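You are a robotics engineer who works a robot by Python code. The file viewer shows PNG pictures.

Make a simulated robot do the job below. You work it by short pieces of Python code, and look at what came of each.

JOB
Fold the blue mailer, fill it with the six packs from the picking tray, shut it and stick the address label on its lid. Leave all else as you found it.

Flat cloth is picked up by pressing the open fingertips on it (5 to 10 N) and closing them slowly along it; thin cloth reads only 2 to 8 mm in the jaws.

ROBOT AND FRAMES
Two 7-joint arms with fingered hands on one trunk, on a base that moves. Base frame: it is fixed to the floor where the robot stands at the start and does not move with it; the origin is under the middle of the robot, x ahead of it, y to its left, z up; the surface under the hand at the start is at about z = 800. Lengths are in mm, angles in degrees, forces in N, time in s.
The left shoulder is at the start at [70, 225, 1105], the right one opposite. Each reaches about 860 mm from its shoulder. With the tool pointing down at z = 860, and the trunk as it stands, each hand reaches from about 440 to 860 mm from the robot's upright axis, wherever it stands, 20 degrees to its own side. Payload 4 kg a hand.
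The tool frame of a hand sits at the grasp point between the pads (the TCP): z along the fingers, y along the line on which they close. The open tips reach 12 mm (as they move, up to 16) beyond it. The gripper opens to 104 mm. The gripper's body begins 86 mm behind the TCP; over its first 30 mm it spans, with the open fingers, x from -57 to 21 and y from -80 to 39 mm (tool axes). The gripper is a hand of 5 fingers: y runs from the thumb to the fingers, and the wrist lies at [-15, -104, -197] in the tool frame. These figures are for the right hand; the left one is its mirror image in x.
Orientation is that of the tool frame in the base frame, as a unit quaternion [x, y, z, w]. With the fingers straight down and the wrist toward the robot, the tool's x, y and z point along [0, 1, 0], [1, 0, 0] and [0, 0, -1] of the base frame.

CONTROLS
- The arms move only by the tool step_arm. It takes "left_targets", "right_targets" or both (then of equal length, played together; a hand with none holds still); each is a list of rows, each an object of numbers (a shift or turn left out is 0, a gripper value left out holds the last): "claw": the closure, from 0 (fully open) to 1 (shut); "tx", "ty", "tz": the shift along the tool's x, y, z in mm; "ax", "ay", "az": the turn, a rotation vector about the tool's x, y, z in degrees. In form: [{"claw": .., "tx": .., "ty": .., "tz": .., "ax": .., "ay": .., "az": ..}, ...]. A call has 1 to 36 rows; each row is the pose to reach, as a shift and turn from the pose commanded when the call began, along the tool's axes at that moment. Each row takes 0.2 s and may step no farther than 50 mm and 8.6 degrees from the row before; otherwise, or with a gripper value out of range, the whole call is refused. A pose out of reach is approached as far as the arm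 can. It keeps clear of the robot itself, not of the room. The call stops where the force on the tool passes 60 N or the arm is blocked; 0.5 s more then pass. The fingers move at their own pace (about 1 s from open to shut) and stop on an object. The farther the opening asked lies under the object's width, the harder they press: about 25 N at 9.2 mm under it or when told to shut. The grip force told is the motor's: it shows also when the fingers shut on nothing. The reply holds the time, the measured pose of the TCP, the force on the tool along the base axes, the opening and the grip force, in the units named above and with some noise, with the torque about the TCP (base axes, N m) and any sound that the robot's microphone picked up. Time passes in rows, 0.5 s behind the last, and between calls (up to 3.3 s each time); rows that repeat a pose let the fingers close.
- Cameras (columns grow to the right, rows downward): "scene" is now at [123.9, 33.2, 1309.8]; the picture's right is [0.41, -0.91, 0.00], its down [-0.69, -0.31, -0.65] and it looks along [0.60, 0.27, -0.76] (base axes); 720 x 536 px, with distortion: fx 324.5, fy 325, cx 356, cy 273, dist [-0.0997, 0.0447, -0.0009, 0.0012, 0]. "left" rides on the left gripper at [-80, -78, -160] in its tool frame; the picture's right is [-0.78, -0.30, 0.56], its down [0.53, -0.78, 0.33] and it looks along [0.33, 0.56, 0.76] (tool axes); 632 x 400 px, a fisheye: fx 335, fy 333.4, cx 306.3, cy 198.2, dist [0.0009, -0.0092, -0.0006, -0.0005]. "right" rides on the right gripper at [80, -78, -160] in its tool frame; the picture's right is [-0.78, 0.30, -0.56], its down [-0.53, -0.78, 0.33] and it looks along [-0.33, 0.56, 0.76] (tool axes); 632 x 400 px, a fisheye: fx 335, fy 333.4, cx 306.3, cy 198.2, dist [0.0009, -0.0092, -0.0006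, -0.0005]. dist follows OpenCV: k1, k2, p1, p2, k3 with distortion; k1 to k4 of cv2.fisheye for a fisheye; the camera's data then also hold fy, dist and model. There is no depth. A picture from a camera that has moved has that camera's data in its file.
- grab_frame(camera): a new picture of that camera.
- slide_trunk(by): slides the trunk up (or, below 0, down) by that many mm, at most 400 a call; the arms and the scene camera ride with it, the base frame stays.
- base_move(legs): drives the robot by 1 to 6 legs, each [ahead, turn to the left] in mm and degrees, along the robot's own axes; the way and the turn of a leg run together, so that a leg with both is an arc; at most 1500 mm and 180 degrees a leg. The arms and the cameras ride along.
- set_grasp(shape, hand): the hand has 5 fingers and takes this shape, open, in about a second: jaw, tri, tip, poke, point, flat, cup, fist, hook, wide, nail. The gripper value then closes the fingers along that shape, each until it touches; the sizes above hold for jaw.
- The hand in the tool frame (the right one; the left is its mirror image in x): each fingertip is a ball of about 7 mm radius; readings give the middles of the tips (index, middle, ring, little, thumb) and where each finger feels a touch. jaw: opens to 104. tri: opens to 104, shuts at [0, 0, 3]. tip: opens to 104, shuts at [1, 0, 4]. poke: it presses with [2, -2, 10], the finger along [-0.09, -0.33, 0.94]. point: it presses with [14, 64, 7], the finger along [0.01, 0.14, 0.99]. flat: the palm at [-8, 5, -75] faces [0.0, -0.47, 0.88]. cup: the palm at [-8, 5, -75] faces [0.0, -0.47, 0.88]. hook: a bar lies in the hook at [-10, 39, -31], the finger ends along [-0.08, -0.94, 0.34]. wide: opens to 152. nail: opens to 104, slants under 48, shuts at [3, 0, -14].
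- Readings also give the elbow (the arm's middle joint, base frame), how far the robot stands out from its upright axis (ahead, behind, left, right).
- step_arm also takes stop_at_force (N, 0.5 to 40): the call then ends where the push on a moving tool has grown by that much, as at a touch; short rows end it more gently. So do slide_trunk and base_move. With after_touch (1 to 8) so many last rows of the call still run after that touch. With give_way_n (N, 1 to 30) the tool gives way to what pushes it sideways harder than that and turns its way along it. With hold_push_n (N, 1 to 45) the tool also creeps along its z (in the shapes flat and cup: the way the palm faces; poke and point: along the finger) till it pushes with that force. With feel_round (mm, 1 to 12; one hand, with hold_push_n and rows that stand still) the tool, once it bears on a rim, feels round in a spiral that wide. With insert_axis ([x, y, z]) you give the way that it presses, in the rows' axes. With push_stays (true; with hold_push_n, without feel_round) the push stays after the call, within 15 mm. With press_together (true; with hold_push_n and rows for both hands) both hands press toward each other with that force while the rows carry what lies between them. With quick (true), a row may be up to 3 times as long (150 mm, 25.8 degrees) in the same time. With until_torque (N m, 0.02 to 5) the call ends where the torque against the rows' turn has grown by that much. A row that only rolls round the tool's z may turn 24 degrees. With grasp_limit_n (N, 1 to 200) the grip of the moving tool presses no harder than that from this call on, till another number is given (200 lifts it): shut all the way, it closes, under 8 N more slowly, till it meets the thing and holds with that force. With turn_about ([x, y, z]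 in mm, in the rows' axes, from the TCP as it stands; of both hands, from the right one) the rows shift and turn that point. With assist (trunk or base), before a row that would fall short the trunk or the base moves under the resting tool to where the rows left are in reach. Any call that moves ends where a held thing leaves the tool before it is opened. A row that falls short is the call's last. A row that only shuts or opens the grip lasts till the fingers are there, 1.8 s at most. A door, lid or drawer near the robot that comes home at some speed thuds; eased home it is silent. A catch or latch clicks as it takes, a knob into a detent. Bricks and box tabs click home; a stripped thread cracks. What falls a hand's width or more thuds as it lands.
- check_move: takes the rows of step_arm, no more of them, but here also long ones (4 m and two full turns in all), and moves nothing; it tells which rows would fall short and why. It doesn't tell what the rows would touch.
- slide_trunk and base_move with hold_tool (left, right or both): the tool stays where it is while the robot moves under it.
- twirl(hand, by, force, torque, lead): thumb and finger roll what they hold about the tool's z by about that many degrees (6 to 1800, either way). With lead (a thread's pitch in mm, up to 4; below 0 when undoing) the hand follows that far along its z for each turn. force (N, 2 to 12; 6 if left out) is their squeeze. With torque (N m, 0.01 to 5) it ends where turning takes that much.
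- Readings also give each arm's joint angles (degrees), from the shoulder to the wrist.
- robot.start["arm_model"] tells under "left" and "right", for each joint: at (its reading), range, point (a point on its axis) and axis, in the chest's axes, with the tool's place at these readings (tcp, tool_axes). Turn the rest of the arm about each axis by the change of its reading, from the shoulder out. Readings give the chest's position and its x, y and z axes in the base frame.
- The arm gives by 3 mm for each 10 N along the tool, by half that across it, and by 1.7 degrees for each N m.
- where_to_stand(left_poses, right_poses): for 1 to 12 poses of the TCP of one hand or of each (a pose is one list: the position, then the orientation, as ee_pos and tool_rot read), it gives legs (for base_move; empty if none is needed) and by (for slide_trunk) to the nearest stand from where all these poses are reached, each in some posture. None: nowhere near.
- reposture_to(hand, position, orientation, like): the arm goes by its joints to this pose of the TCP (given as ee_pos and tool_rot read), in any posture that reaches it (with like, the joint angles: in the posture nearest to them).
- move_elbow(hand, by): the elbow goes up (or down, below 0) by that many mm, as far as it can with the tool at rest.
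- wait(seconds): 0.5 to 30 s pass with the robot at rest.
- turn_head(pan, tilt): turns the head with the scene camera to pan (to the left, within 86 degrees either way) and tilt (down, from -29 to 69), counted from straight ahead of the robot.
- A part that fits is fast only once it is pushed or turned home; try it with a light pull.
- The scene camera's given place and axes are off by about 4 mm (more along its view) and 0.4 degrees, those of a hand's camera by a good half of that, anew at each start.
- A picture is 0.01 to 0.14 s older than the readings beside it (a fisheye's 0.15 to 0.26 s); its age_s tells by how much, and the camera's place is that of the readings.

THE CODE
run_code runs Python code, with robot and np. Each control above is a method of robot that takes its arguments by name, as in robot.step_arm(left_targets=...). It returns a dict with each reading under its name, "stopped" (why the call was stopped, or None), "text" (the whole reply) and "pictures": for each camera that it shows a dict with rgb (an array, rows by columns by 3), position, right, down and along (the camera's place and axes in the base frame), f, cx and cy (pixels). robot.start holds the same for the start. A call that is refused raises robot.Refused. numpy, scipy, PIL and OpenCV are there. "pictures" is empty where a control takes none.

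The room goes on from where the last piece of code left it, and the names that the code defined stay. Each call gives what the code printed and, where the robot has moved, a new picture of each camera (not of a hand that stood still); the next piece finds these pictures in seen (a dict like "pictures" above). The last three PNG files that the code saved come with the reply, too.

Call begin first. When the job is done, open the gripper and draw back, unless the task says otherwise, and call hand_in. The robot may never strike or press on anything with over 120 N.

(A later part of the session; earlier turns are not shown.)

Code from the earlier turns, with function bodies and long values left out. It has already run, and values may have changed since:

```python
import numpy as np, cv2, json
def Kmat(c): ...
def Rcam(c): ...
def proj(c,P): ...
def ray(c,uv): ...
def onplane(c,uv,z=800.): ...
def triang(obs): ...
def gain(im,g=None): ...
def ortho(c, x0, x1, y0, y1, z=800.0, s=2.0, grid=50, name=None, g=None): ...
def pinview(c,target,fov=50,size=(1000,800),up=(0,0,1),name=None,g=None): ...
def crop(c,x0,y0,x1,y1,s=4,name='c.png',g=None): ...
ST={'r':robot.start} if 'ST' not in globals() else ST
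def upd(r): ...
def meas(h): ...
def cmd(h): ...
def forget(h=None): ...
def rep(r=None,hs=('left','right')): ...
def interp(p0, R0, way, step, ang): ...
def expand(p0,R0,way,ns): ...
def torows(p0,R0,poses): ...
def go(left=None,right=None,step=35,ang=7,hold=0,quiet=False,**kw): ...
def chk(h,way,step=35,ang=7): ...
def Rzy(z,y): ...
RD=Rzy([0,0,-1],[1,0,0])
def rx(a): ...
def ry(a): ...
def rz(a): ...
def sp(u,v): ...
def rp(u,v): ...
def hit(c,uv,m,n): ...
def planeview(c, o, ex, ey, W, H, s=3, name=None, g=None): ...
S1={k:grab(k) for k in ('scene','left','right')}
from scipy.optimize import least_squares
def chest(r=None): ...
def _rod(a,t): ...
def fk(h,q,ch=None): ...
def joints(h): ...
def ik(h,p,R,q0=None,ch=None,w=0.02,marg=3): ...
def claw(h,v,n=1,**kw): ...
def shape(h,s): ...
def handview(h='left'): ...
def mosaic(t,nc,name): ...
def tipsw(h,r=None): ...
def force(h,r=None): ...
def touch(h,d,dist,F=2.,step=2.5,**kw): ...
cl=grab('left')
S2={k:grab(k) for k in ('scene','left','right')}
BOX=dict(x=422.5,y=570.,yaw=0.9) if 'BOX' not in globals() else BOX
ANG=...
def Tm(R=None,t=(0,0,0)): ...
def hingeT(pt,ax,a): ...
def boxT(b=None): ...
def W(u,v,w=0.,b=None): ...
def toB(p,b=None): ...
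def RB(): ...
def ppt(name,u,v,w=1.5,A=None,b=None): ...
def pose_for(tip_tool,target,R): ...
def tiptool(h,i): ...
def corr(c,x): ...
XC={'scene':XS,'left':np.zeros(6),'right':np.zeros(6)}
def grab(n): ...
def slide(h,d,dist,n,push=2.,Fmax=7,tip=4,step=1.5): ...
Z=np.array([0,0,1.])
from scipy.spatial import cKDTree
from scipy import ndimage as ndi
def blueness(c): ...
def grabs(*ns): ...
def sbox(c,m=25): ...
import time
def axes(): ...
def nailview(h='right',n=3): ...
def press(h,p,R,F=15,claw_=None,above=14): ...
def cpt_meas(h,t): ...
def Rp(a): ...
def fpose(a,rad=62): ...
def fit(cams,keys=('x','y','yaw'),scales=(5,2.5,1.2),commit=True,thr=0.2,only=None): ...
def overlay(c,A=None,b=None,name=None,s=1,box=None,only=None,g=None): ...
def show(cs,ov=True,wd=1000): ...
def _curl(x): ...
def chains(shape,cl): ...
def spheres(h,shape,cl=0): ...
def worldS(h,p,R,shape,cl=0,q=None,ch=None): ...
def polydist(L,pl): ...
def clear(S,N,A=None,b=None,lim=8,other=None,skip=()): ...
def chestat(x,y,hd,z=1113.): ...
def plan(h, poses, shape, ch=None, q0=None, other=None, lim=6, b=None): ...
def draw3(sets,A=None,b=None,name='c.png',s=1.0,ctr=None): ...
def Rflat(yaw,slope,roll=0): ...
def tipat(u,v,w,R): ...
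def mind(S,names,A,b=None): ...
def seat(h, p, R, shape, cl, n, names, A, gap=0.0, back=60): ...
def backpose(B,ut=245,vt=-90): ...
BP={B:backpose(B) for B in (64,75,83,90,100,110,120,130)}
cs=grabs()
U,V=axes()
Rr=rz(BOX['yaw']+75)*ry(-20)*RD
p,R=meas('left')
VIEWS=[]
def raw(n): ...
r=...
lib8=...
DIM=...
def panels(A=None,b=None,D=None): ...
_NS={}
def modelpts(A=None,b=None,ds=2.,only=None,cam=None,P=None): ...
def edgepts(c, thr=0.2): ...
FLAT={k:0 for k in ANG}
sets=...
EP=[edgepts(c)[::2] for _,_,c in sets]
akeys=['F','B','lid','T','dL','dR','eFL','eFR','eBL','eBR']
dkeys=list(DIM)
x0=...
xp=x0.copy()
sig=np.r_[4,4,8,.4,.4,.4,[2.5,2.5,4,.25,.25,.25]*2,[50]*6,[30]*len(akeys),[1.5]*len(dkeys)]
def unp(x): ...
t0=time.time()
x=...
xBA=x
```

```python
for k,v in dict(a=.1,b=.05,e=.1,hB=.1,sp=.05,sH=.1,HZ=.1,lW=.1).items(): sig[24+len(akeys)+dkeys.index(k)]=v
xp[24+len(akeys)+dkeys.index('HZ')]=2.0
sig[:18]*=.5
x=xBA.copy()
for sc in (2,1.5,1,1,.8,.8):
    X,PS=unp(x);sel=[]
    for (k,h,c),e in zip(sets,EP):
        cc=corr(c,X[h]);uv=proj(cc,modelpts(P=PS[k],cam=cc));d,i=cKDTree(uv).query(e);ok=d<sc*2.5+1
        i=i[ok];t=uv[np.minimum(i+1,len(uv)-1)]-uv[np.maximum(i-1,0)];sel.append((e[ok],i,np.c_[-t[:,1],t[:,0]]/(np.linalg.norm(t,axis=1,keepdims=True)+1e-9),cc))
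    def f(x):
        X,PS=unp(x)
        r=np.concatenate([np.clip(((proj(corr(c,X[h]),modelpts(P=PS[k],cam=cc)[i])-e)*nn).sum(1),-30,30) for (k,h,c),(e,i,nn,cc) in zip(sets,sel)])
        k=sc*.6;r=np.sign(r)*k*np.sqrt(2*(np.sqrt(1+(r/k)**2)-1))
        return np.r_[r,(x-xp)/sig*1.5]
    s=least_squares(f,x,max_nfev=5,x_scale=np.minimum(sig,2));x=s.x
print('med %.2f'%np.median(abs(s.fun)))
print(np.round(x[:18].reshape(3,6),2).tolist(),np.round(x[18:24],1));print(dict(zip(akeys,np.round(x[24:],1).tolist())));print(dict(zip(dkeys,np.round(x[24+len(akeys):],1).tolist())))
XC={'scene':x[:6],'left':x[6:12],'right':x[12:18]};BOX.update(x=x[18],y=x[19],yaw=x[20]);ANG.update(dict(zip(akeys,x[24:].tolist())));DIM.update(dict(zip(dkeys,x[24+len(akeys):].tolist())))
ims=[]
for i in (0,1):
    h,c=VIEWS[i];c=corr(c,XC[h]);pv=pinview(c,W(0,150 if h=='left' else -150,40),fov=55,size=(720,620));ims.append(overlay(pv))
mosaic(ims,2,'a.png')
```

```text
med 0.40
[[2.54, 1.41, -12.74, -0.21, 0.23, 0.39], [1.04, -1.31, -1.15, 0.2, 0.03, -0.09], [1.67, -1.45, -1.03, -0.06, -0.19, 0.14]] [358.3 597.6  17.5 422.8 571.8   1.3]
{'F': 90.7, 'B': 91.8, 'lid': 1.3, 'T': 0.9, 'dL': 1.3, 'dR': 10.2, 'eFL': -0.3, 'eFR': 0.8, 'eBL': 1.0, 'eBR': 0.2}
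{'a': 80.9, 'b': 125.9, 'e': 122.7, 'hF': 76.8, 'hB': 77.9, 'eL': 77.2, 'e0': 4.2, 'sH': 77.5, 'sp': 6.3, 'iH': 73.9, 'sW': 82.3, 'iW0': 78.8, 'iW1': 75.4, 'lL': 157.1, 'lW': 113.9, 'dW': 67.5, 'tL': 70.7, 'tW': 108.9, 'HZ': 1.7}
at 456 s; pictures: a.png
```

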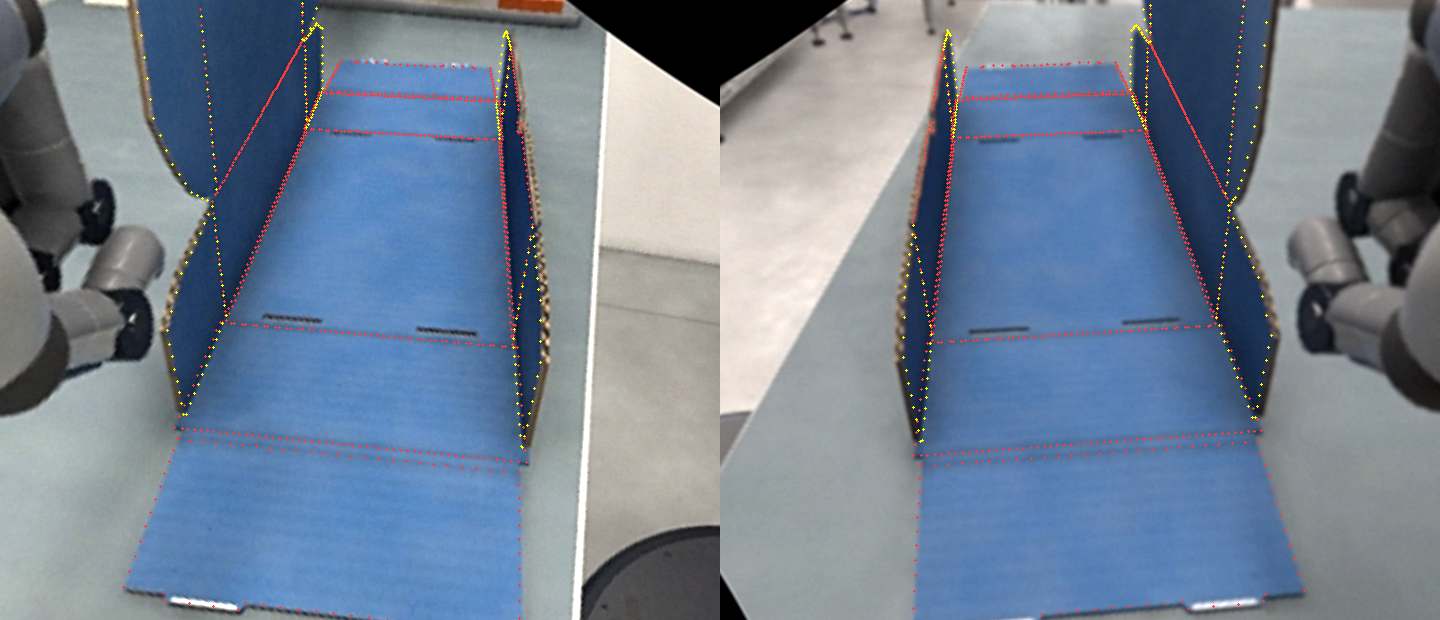

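```python
HZ=DIM['HZ']
go(left=[(W(0,280,150),rz(BOX['yaw']-75)*ry(-10)*RD)],right=[(W(0,-300,170),rz(BOX['yaw']+70)*ry(-10)*RD)],quiet=True)
r=upd(robot.base_move(legs=[[0,-7.3]]));forget();print(r['robot x, y, heading'])
r=upd(robot.turn_head(pan=0,tilt=52))
shape('left','jaw');shape('right','point')
cs=grabs();fit(cs,('x','y','yaw'))
def hold(h,u,v,F=15,cl=0.05,yaw=90,tilt=0,via=None,b=None):
    s=1 if h=='left' else -1
    R=RB()*ry(-tilt)*rz(-s*yaw)*RD;p=W(u,v,14)
    c=clear(*worldS(h,p+Z*12,R,'jaw',cl),lim=4)
    if c: print('hold clearance',c)
    go(**{h:(via or [])+[(p+Z*100,R,cl),(p+Z*14,R,cl)]},step=25,quiet=True)
    r=upd(robot.step_arm(**{h+'_targets':torows(*cmd(h),[(p+Z*z,R) for z in (11,8,5,2,-1,-4)])},stop_at_force=3));forget(h)
    kw=dict(insert_axis=R.inv().apply(-Z).tolist()) if tilt else {}
    r=go(**{h:[cmd(h)]},hold=6,hold_push_n=F,push_stays=True,quiet=True,**kw)
    print('hold',h,toB(tipsw(h))[[0,1,4]].ravel(),r[h+'_wrist_force'],r['stopped'])
hold('left',-15,60,F=8)
Bn=dict(x=408.,y=622.,yaw=8.)
p,R=cmd('left');pb=toB(p)
r=go(left=[(W(*pb,b=Bn),rz(Bn['yaw']-BOX['yaw'])*R)],step=6,ang=1.5,hold=2,hold_push_n=8,push_stays=True)
BOX.update(Bn);cs=grabs();fit(cs,('x','y','yaw'),scales=(10,5,2.5,1.2));show(cs)
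```

```text
[-111.2, 549.4, 7.9]
fit {'x': 360.5, 'y': 597.1, 'yaw': 16.6} n [1448, 1102, 1044] med 0.88
hold left [-22.9   3.9  11.5  -5.2   2.9  10.1 -15.4 116.4  10.9] [-0.6, 1.6, 8.0] None
t=471.8 stopped=None
  left p=[383.3 677.2 813.6] F=[-3.5 -2.4  7.8] w=95.9 g=0.1
  | left_mean force: [-3.04, -1.95, 8.3]
  | left_still pressing with: 8
  | left_touch: [-, [9.8, 58.1, 12.2], -, -, -]
  | right_mean force: [-0.05, -0.22, 0.17]
  | left joints allow a turn about the tool's z of: [140.0, -190.0]
fit {'x': 382.9, 'y': 603.0, 'yaw': 11.3} n [556, 349, 583] med 1.38
at 472 s; pictures: scene, right, left, a.png, b.png
```

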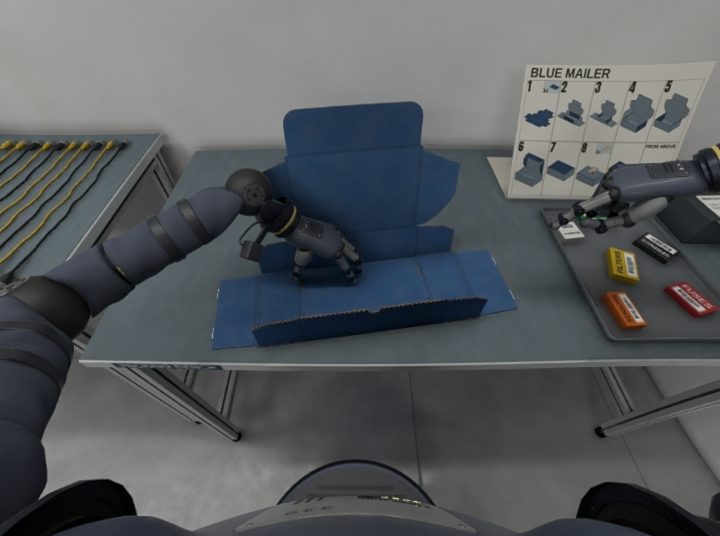

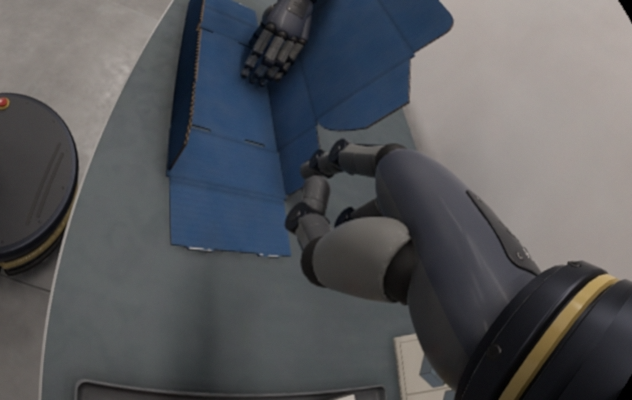

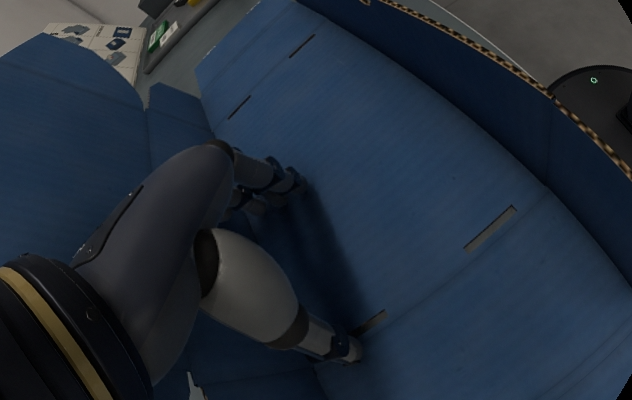

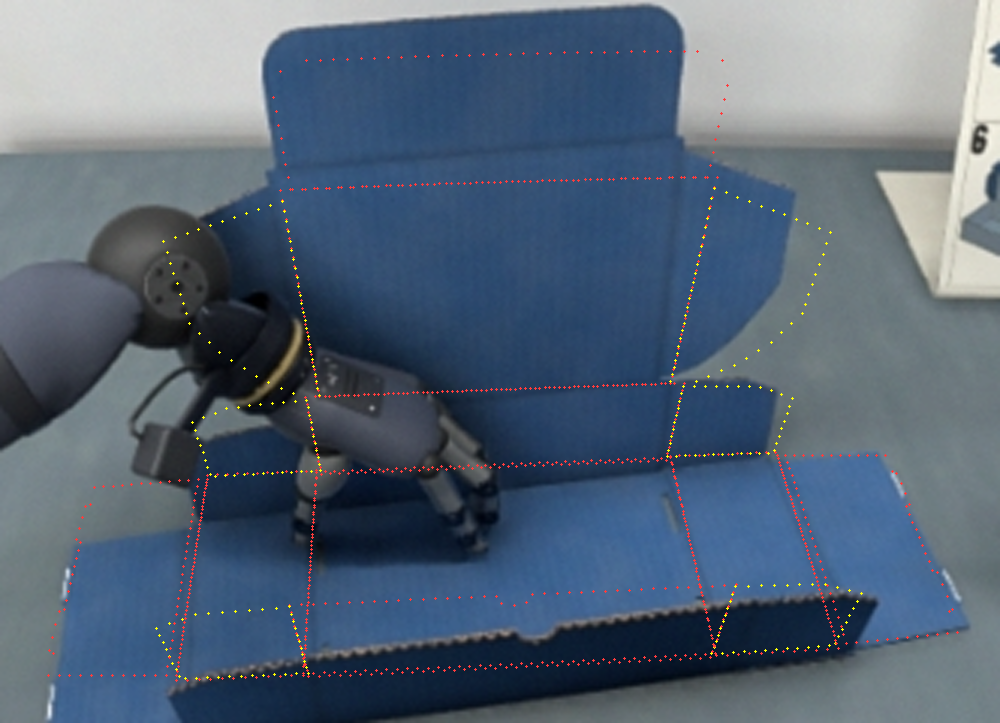

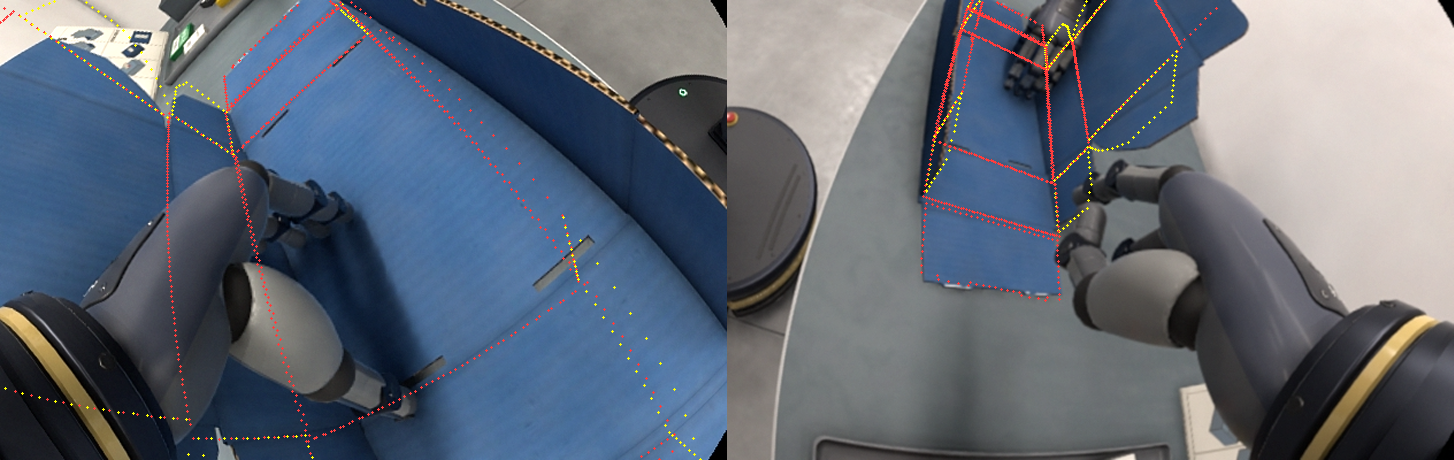

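```python
BOX.update(x=366,y=600,yaw=15.5);ANG['B']=78;ANG['lid']=-2
fit(cs,('x','y','yaw','B','lid'),scales=(10,5,2.5,1.2));U,V=axes()
forget('left');p,R=meas('left')
r=go(left=[(p+Z*6,R),(p+Z*8-U*30,R),(p+Z*120-U*35+V*20,R),(W(-20,250,150),rz(BOX['yaw']-75)*ry(-10)*RD)],step=12,hold=3,quiet=True)
ANG['B']=90;ANG['lid']=1
cs=grabs();fit(cs,('x','y','yaw','B','lid','F'),scales=(10,5,2.5,1.2));show(cs)
```

```text
fit {'x': 359.8, 'y': 596.6, 'yaw': 16.8, 'B': 79.3, 'lid': -0.6} n [1450, 786, 1091] med 0.50
fit {'x': 359.6, 'y': 596.6, 'yaw': 16.6, 'B': 78.5, 'lid': -0.6, 'F': 93.1} n [1479, 1494, 1020] med 0.48
at 478 s; pictures: scene, left, a.png, b.png
```

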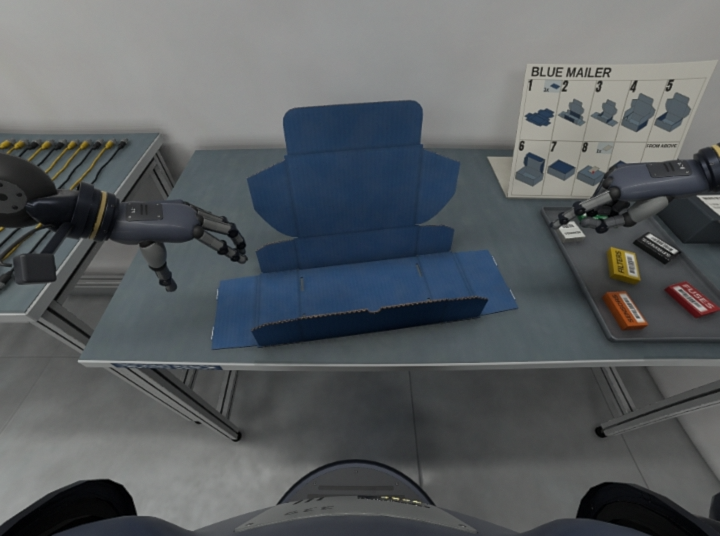

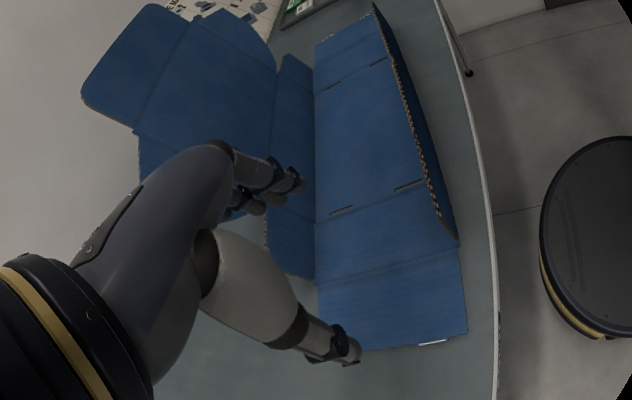

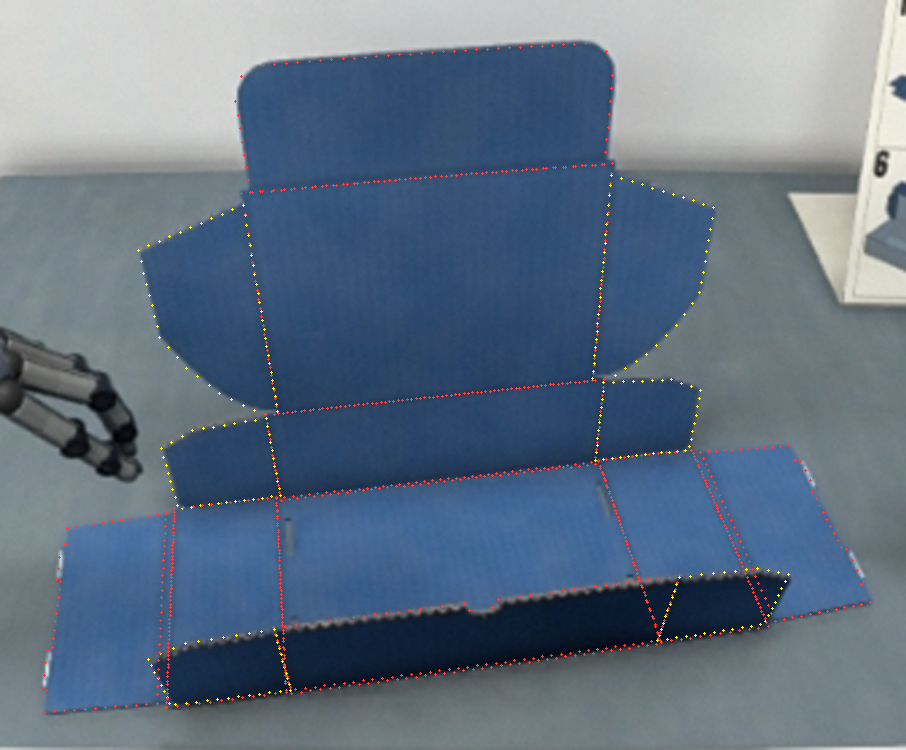

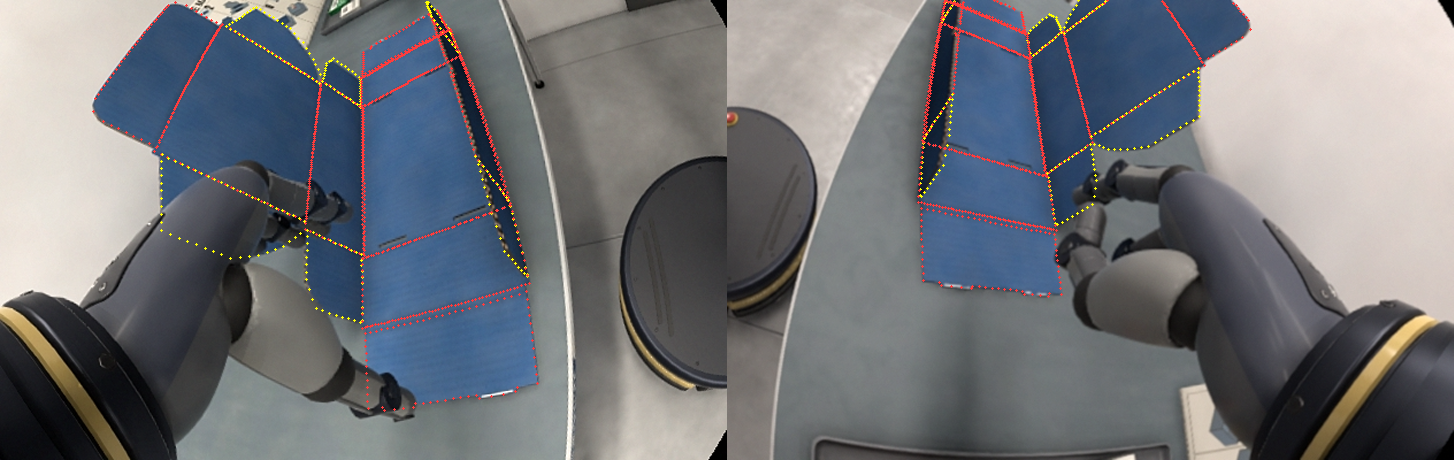

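```python
def carry(Bn,h='left',vv=-5,w=52,roll=25):
    s=1 if h=='left' else -1
    Rg=RB()*rx(-s*roll)*RD;pg=W(-81.5,vv,w)
    plan(h,[(pg+Z*75,Rg,.55),(pg,Rg,.55),(W(-81.5,vv,w+2,Bn),rz(Bn['yaw']-BOX['yaw'])*Rg,.55,None,Bn)],'jaw')
    go(**{h:[(pg+Z*75,Rg,.55)]},quiet=True);go(**{h:[(pg,Rg,.55)]},step=15,hold=1,quiet=True)
    r=claw(h,1,n=3,grasp_limit_n=18);print(r[h+'_gripper_width'],r.get(h+'_touch'))
    R2=rz(Bn['yaw']-BOX['yaw'])*Rg
    r=go(**{h:[(pg+Z*3,Rg),(W(-81.5,vv,w+3,Bn),R2),(W(-81.5,vv,w+.5,Bn),R2)]},step=7,ang=1.5,hold=2)
    claw(h,.55,n=3);p,R=cmd(h);go(**{h:[(p+Z*75,R)]},step=20,quiet=True);BOX.update(Bn)
carry(dict(x=408.,y=622.,yaw=6.5))
go(left=[(W(0,260,150),rz(BOX['yaw']-80)*ry(-15)*RD)],right=[(W(0,-280,150),rz(BOX['yaw']+80)*ry(-15)*RD)],hold=3,quiet=True)
cs=grabs();fit(cs,('x','y','yaw','B','lid','F'),scales=(10,5,2.5,1.2));show(cs)
```

```text
[283, 569, 927] [55, 16, -64, 137, 27, -112, 102]  
[283, 569, 852] [48, 22, -73, 134, 16, -101, 103]  
[328, 608, 854] [50, 33, -66, 129, 29, -82, 88]  
0.0 [[-6.8, 0.0, 4.2], [10.5, -0.8, 2.8], [26.8, -3.3, -0.7], [42.2, -3.3, -11.9], [-1.0, -4.7, 1.8]]
t=487.9 stopped=None
  left p=[330.1 609.1 846.9] F=[-0.3  0.5  0.1] w=0.0 g=18.2
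  | left_mean force: [-0.05, 0.43, -0.11]
  | left_touch: [[-1.9, -0.3, 4.5], [9.1, 0.2, 3.3], [27.2, -3.4, -0.5], -, [1.0, -2.9, 1.9]]
  | right_mean force: [0.67, 0.41, 0.02]
  | left joints allow a turn about the tool's z of: [60.0, -90.0]
fit {'x': 405.2, 'y': 630.7, 'yaw': 12.3, 'B': 80.3, 'lid': -0.6, 'F': 90.5} n [1410, 1130, 1411] med 0.57
at 494 s; pictures: scene, right, left, a.png, b.png
```

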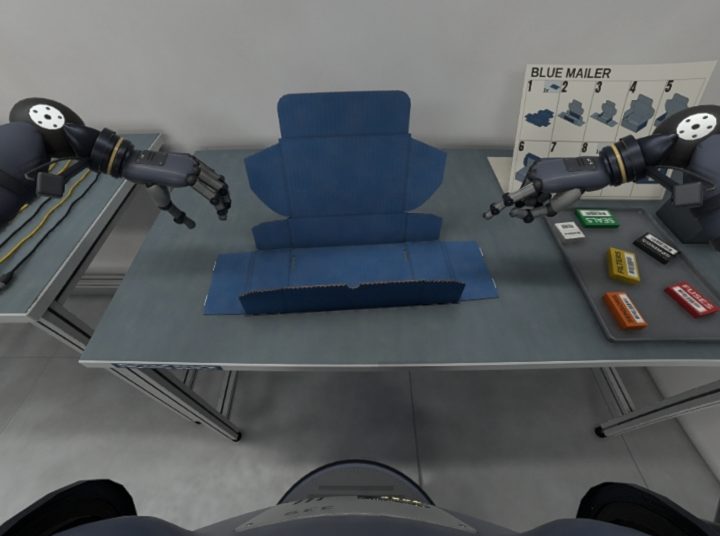

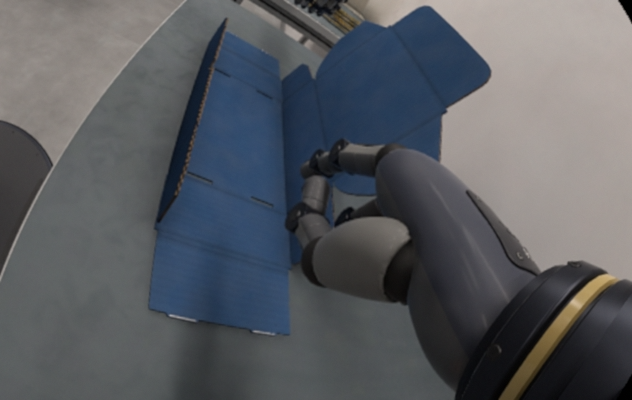

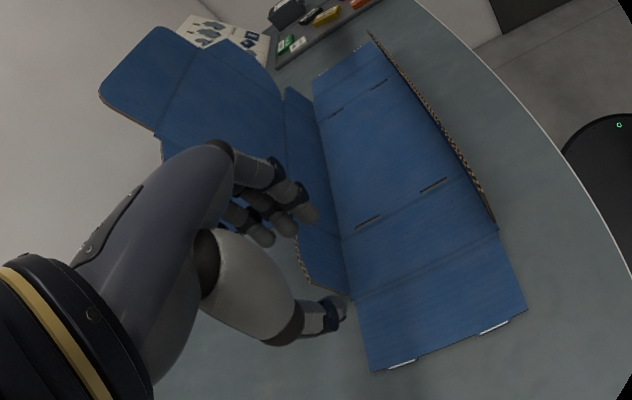

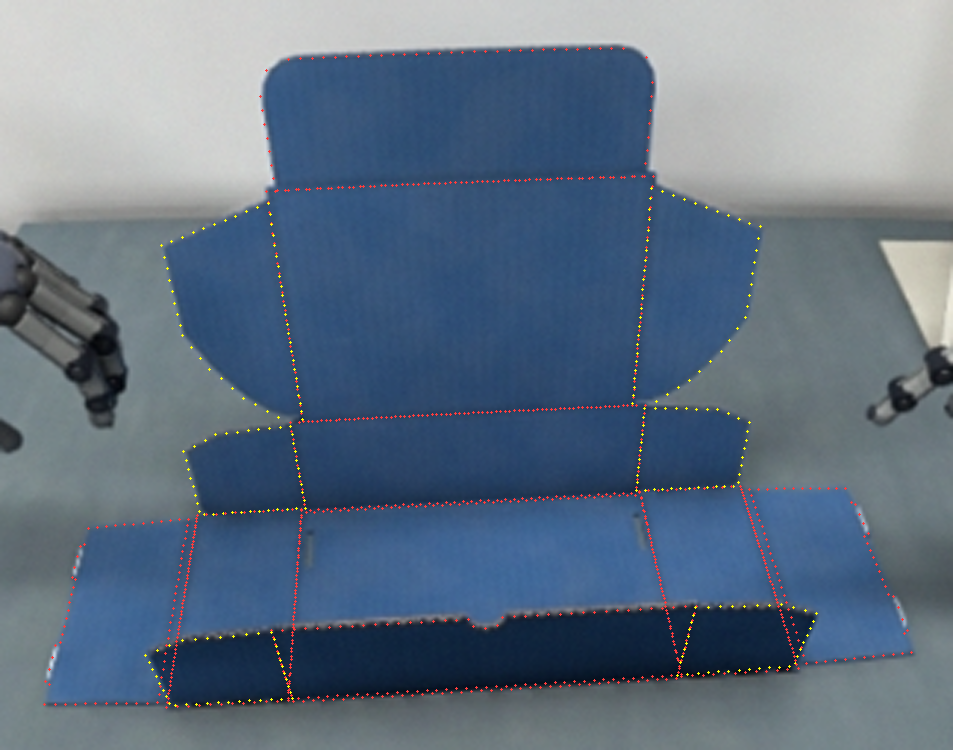

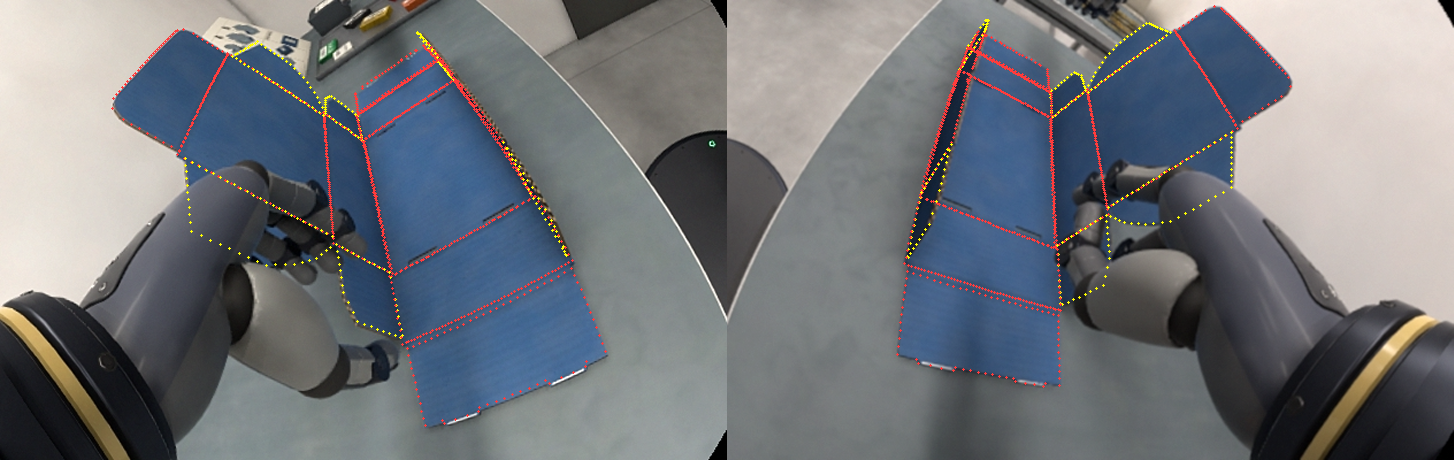

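```python
U,V=axes()
PT={'right':np.array([13.2,59,2.7]),'left':np.array([-13.2,59,2.7])}
def Rpt(h,yaw,pit,roll=0):
    s=1 if h=='right' else -1
    return RB()*rz(s*yaw)*ry(-pit)*rz(s*roll)*RD
def ptpose(h,tip,R,A=None): return (pose_for(PT[h],tip,R),R,0,A)
Rh=RB()*rz(-90)*RD
othL=worldS('left',W(-15,95,14),Rh,'jaw',.05,ik('left',W(-15,95,14),Rh)[0])
print('back wall')
R=Rpt('right',88,45)
pb=[ptpose('right',ppt('lid',215,v,-8-d,dict(B=B)),R,dict(B=B)) for B,v,d in((80,-200,14),(80,-100,12),(80,-100,0),(89,-100,0))]
plan('right',pb,'point',other=othL);
print('front wall')
R=Rpt('right',40,5)
pf=[ptpose('right',ppt('F',-80.9-66,-60,3+7.3+d,dict(F=F)),R,dict(F=F)) for F,d in((90,10),(86,0))]
plan('right',pf,'point',other=othL);
def earpose(h,e,a,rad=60,ht=48,gap=0,yaw=None,pit=None,A=None):
    s=-1 if h=='right' else 1;k=e+('R' if h=='right' else 'L');A={**(A or {}),k:a}
    f=-1 if e=='eF' else 1
    if yaw is None: yaw=np.interp(a,[0,60,120],[60,75,85]) if e=='eF' else np.interp(a,[0,60,120],[92,85,80])
    if pit is None: pit=30
    R=Rpt(h,yaw,pit);T=panels(A)[k][0]
    tip=(T@[f*(80.9+ht),s*(122.7+rad),-7.5,1])[:3]
    p=seat(h,pose_for(PT[h],tip,R),R,'point',0,T[:3,2],[k],A,gap=gap,back=30)
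    return (p,R,0,A)
A0=dict(F=88,B=88)
print('eF');plan('right',[earpose('right','eF',a,A=A0) for a in(0,30,60,90,120)],'point',other=othL);
print('eB');plan('right',[earpose('right','eB',a,A={**A0,'eFR':85}) for a in(0,30,60,90,120)],'point',other=othL);
```

```text
back wall
[594, 422, 890] [74, 21, -46, 7, 128, -100, -105] ERR 32 
[571, 519, 890] [74, 12, -46, 7, 128, -96, -103] ERR 9 
[559, 517, 892] [74, 12, -46, 7, 128, -98, -103] ERR 2 lid:idx2=0 lid:idx3=0 dR:idx1=1 dR:idx2=0 dR:idx3=0 dR:palm=0 dR:thb2=5 dR:thb3=-2
[539, 512, 896] [64, 22, -44, 34, 130, -89, -92]  lid:idx2=0 lid:idx3=0 dR:idx1=2 dR:idx2=0 dR:idx3=0 dR:palm=5 dR:thb2=2 dR:thb3=-1
front wall
[331, 504, 866] [31, 40, -34, 133, 50, -81, 15]  F:idx2=2 F:idx3=3
[317, 501, 866] [29, 41, -34, 135, 49, -82, 17]  F:idx2=-6 F:idx3=-6
eF
[351, 379, 822] [-3, 66, -12, 112, 122, -42, -69]  eFR:idx2=6 eFR:idx3=0
[388, 389, 824] [14, 58, -20, 101, 119, -57, -71]  eFR:idx3=0
[416, 413, 824] [27, 50, -27, 91, 117, -67, -73]  eFR:idx3=0
[426, 445, 825] [33, 44, -31, 85, 115, -71, -73]  eFR:idx3=0
[421, 477, 825] [37, 40, -34, 84, 113, -74, -74]  eFR:idx3=0
eB
[559, 424, 823] [72, 18, -45, 7, 111, -100, -110] ERR 14 eBR:idx2=0 eBR:idx3=0
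[525, 420, 824] [60, 29, -41, 37, 116, -94, -95]  eBR:idx2=6 eBR:idx3=0
[494, 431, 824] [50, 36, -39, 59, 118, -84, -85]  eBR:idx3=0
[473, 456, 825] [45, 39, -38, 70, 117, -76, -79]  eBR:idx3=0
[467, 486, 825] [43, 38, -39, 75, 114, -70, -75]  eBR:idx3=0
at 494 s; pictures: none, as the robot has not moved
```

```python
hold('left',-15,95,F=12)
cs=grabs();fit(cs,('x','y','yaw','F','B'))
def frontpose(F,gap=0):
    R=Rpt('right',45,-8);A=dict(F=F);T=panels(A)['F'][0]
    p=seat('right',pose_for(PT['right'],(T@[-80.9-64,-62,10.5,1])[:3],R),R,'point',0,-T[:3,2],['F'],A,gap=gap,back=25)
    return (p,R,0,A)
p0=frontpose(90,10);p1=frontpose(85)
plan('right',[(p0[0]+Z*50,p0[1]),p0,p1],'point',other=worldS('left',*meas('left'),'jaw',.05,joints('left')))
r=go(right=[(p0[0]+Z*70,p0[1]),p0[:2]],step=25,hold=2,quiet=True)
r=go(right=[p1[:2]],step=2,hold=3);
r=go(right=[p0[:2],(p0[0]+Z*60,p0[1]),(W(10,-270,140),rz(BOX['yaw']+85)*ry(-15)*RD)],step=20,hold=3,quiet=True)
ANG['F']=87;cs=grabs();fit(cs,('x','y','yaw','F','B'));show(cs)
```

```text
hold left [-20.5  39.1  11.6  -3.1  38.1  11.7 -14.4 152.   11.8] [-1.0, 3.0, 12.8] None
fit {'x': 405.4, 'y': 630.5, 'yaw': 12.2, 'F': 90.5, 'B': 80.0} n [1359, 1213, 1420] med 0.51
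[342, 502, 927] [57, 39, -46, 123, 69, -93, 18]  
[342, 502, 877] [51, 41, -49, 123, 63, -87, 16]  
[325, 498, 878] [50, 42, -49, 126, 63, -88, 18]  F:idx2=0 F:idx3=0
t=506.5 stopped=None
  right p=[327.7 500.3 877.6] F=[-0.5  0.2 -0.1] w=95.8 g=0.1
  | left_mean force: [-2.35, 4.06, 11.61]
  | left_still pressing with: 12
  | left_touch: [-, [7.9, 58.9, 11.7], -, -, -]
  | right_mean force: [0.1, 0.3, -0.11]
  | right joints allow a turn about the tool's z of: [160.0, -200.0]
fit {'x': 405.1, 'y': 630.8, 'yaw': 12.2, 'F': 92.8, 'B': 80.2} n [1356, 1227, 1055] med 0.54
at 510 s; pictures: scene, right, left, a.png, b.png
```

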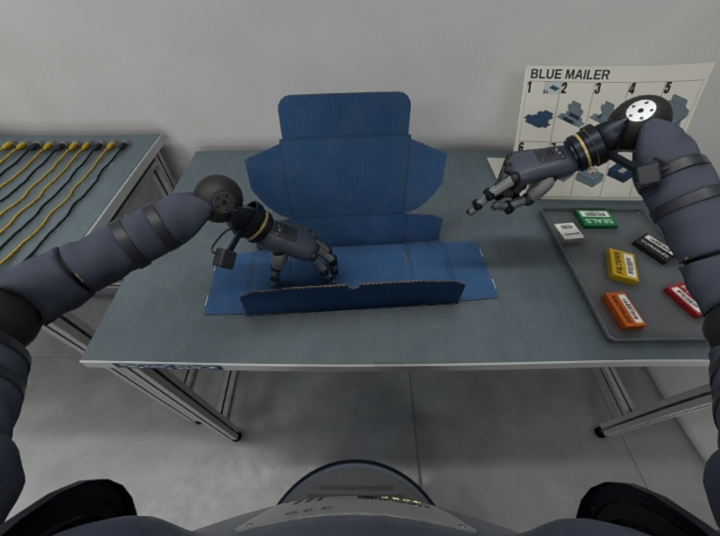

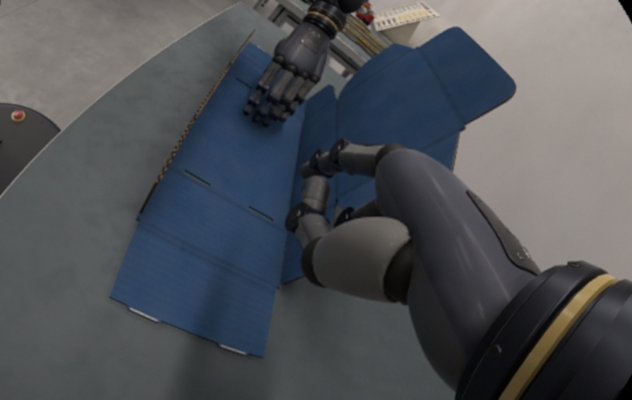

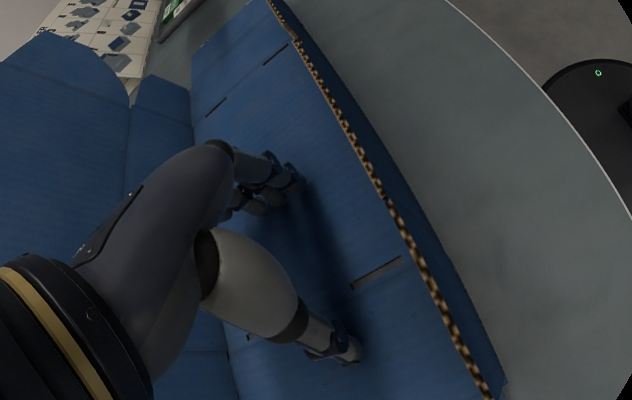

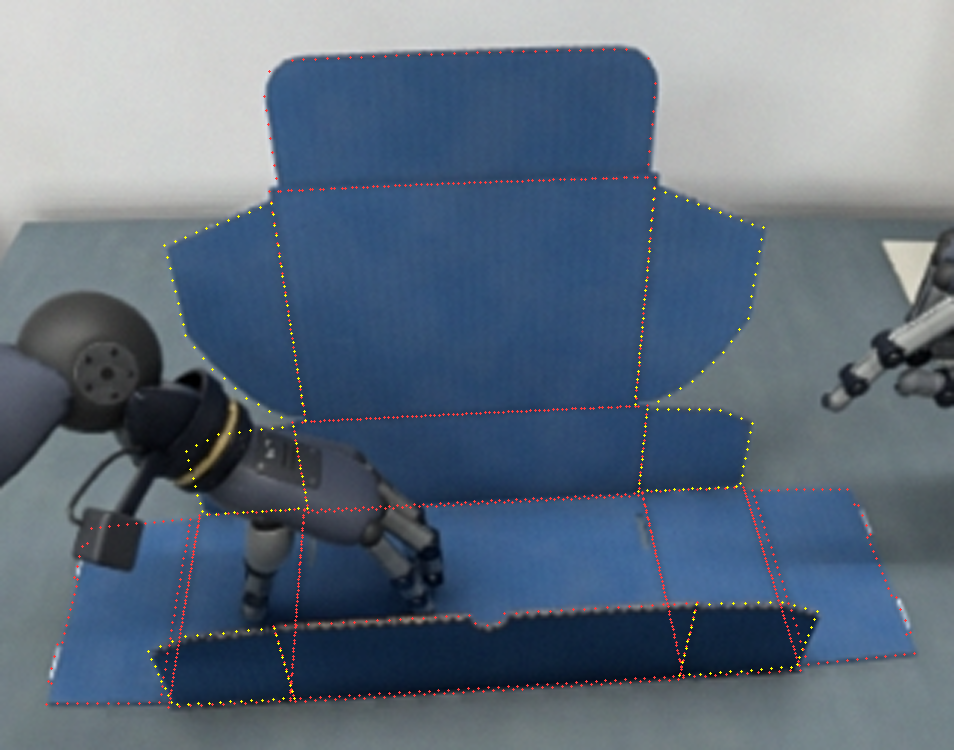

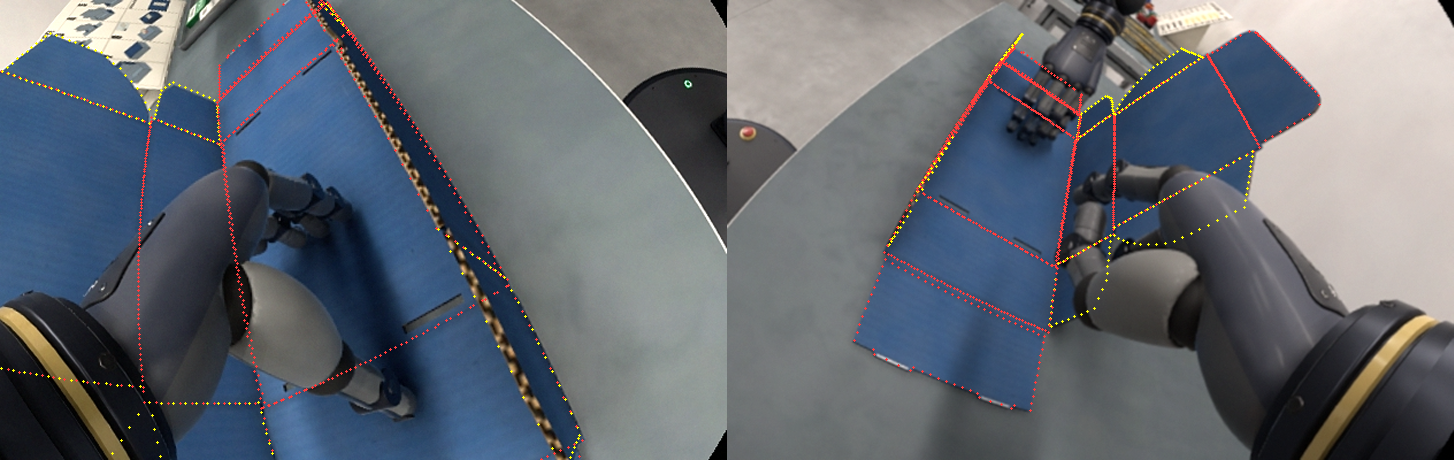

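```python
lib9=r'''
def brownpts(c):
    b,l=blueness(c);blue=ndi.binary_opening(b>0.26,iterations=2)
    near=ndi.binary_dilation(blue,iterations=7)
    m=(b<-0.10)&near&(l<170)
    y,x=np.nonzero(m);return np.c_[x,y].astype(float)
def fit(cams,keys=('x','y','yaw'),scales=(5,2.5,1.2),commit=True,thr=0.2,only=None):
    E=[];BR=[]
    for c in cams:
        e=edgepts(c,thr);br=brownpts(c)
        if len(br): e=e[cKDTree(br).query(e)[0]>4.5]
        E.append(e);BR.append(br[::max(1,len(br)//700)])
    def un(x):
        A=dict(ANG);b=dict(BOX)
        for k,v in zip(keys,x): (A if k in ANG else b)[k]=float(v)
        return A,b
    x=np.array([ANG[k] if k in ANG else BOX.get(k,0) for k in keys],float)
    items=[(c,e,c) for c,e in zip(cams,E)]+[(c,e,None) for c,e in zip(cams,BR) if len(e)]
    for sc in scales:
      for it in range(4):
        P=panels(*un(x));sel=[]
        for c,e,cc in items:
            uv=proj(c,modelpts(P=P,cam=cc,only=only));d,i=cKDTree(uv).query(e);ok=d<sc*3+(cc is None)*2
            i=i[ok];t=uv[np.minimum(i+1,len(uv)-1)]-uv[np.maximum(i-1,0)];nn=np.c_[-t[:,1],t[:,0]]/(np.linalg.norm(t,axis=1,keepdims=True)+1e-9)
            sel.append((e[ok],i,nn))
        x0=x.copy()
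        def f(x):
            P=panels(*un(x))
            return np.concatenate([np.clip(((proj(c,modelpts(P=P,cam=cc,only=only)[i])-e)*nn).sum(1),-50,50)*(1 if cc is not None else .6) for (c,_,cc),(e,i,nn) in zip(items,sel)]+[(x-x0)*0.1])
        s=least_squares(f,x,loss='cauchy',f_scale=sc,max_nfev=4);x=s.x
    if commit:
        A,b=un(x);ANG.update(A);BOX.update(b)
    print('fit',{k:round(float(v),1) for k,v in zip(keys,x)},'n',[len(a[0]) for a in sel],'med %.2f'%np.median(abs(s.fun)))
    return x
'''
open('lib9.py','w').write(lib9); exec(lib9)
for F0 in (85,94):
    ANG['F']=F0;fit(cs,('x','y','yaw','F','B'))
for c in cs: fit([c],('F',),commit=False)
```

```text
fit {'x': 405.2, 'y': 630.7, 'yaw': 12.2, 'F': 90.5, 'B': 80.3} n [1355, 756, 889, 723, 351] med 0.59
fit {'x': 405.2, 'y': 630.7, 'yaw': 12.2, 'F': 90.5, 'B': 80.3} n [1355, 756, 889, 723, 351] med 0.59
fit {'F': 93.7} n [1354] med 0.45
fit {'F': 90.5} n [756, 723] med 0.65
fit {'F': 92.8} n [889, 351] med 0.59
at 510 s; pictures: none, as the robot has not moved
```

```python
def fine(h,p,R,tol=0.8,n=3):
    for i in range(n):
        e=np.asarray(p)-meas(h)[0]
        if np.linalg.norm(e)<tol: break
        go(**{h:[(cmd(h)[0]+np.clip(e,-4,4),R)]},hold=2,quiet=True)
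    return np.asarray(p)-meas(h)[0]
r=go(right=[(p0[0]+Z*70,p0[1]),p0[:2]],step=25,hold=2,quiet=True)
for F in (85,81):
    pp=frontpose(F);r=go(right=[pp[:2]],step=2,hold=3,quiet=True);e=fine('right',*pp[:2])
    print(F,e,force('right'),ST['r'].get('right_touch'));fit([grab('left')],('F',))
r=go(right=[p0[:2]],step=5,hold=3,quiet=True);fit([grab('left')],('F',))
```

```text
85 [-0.7  0.2 -0.8] [ 0.   0.  -0.1] None
fit {'F': 89.8} n [771, 735] med 0.73
81 [ 0.9  0.8 -0.1] [ 0.  -0.1  0.1] None
fit {'F': 96.5} n [574, 491] med 1.22
fit {'F': 100.5} n [562, 487] med 1.18
at 523 s; pictures: scene, right
```

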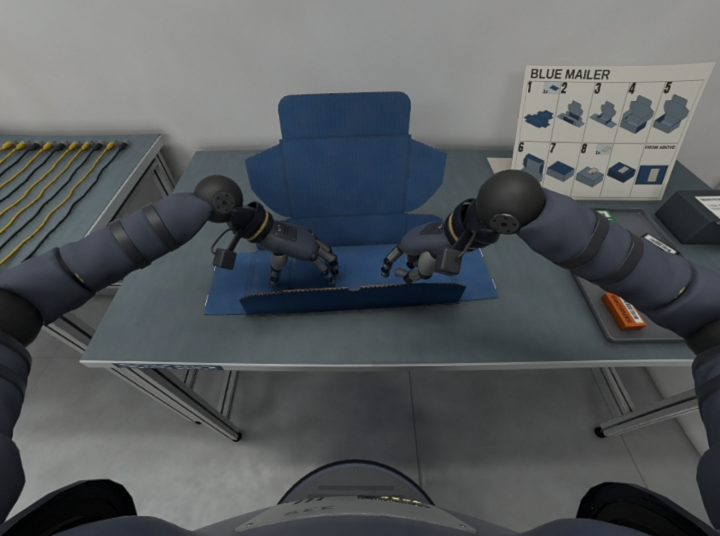

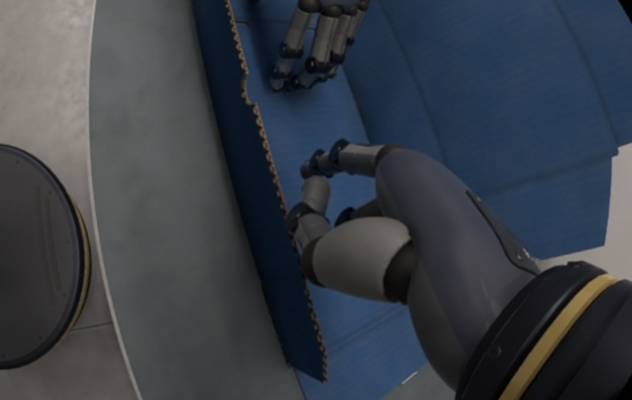

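```python
def scan(cams,key,vals,commit=True,quiet=False):
    items=[]
    for c in cams:
        e=edgepts(c);br=brownpts(c)
        if len(br): e=e[cKDTree(br).query(e)[0]>4.5];items.append((c,br[::max(1,len(br)//700)],None,2.5))
        items.append((c,e,c,1.5))
    sc=[]
    for v in vals:
        A=dict(ANG);b=dict(BOX);(A if key in ANG else b)[key]=v;P=panels(A,b)
        sc.append(sum(np.exp(-.5*(cKDTree(proj(c,modelpts(P=P,cam=cc,ds=1.5))).query(e)[0]/s)**2).sum() for c,e,cc,s in items))
    sc=np.array(sc);v=float(vals[sc.argmax()])
    if not quiet: print('scan',key,v,'gain',int(sc.max()-np.median(sc)))
    if commit: (ANG if key in ANG else BOX)[key]=v
    return v
cs=grabs();scan(cs,'F',np.arange(70,100,1.));fit(cs,('x','y','yaw','F'),scales=(1.5,1.));show(cs)
```

```text
scan F 87.0 gain 1052
fit {'x': 406.0, 'y': 629.2, 'yaw': 12.5, 'F': 86.7} n [1224, 527, 672, 796, 862] med 0.62
at 523 s; pictures: a.png, b.png
```

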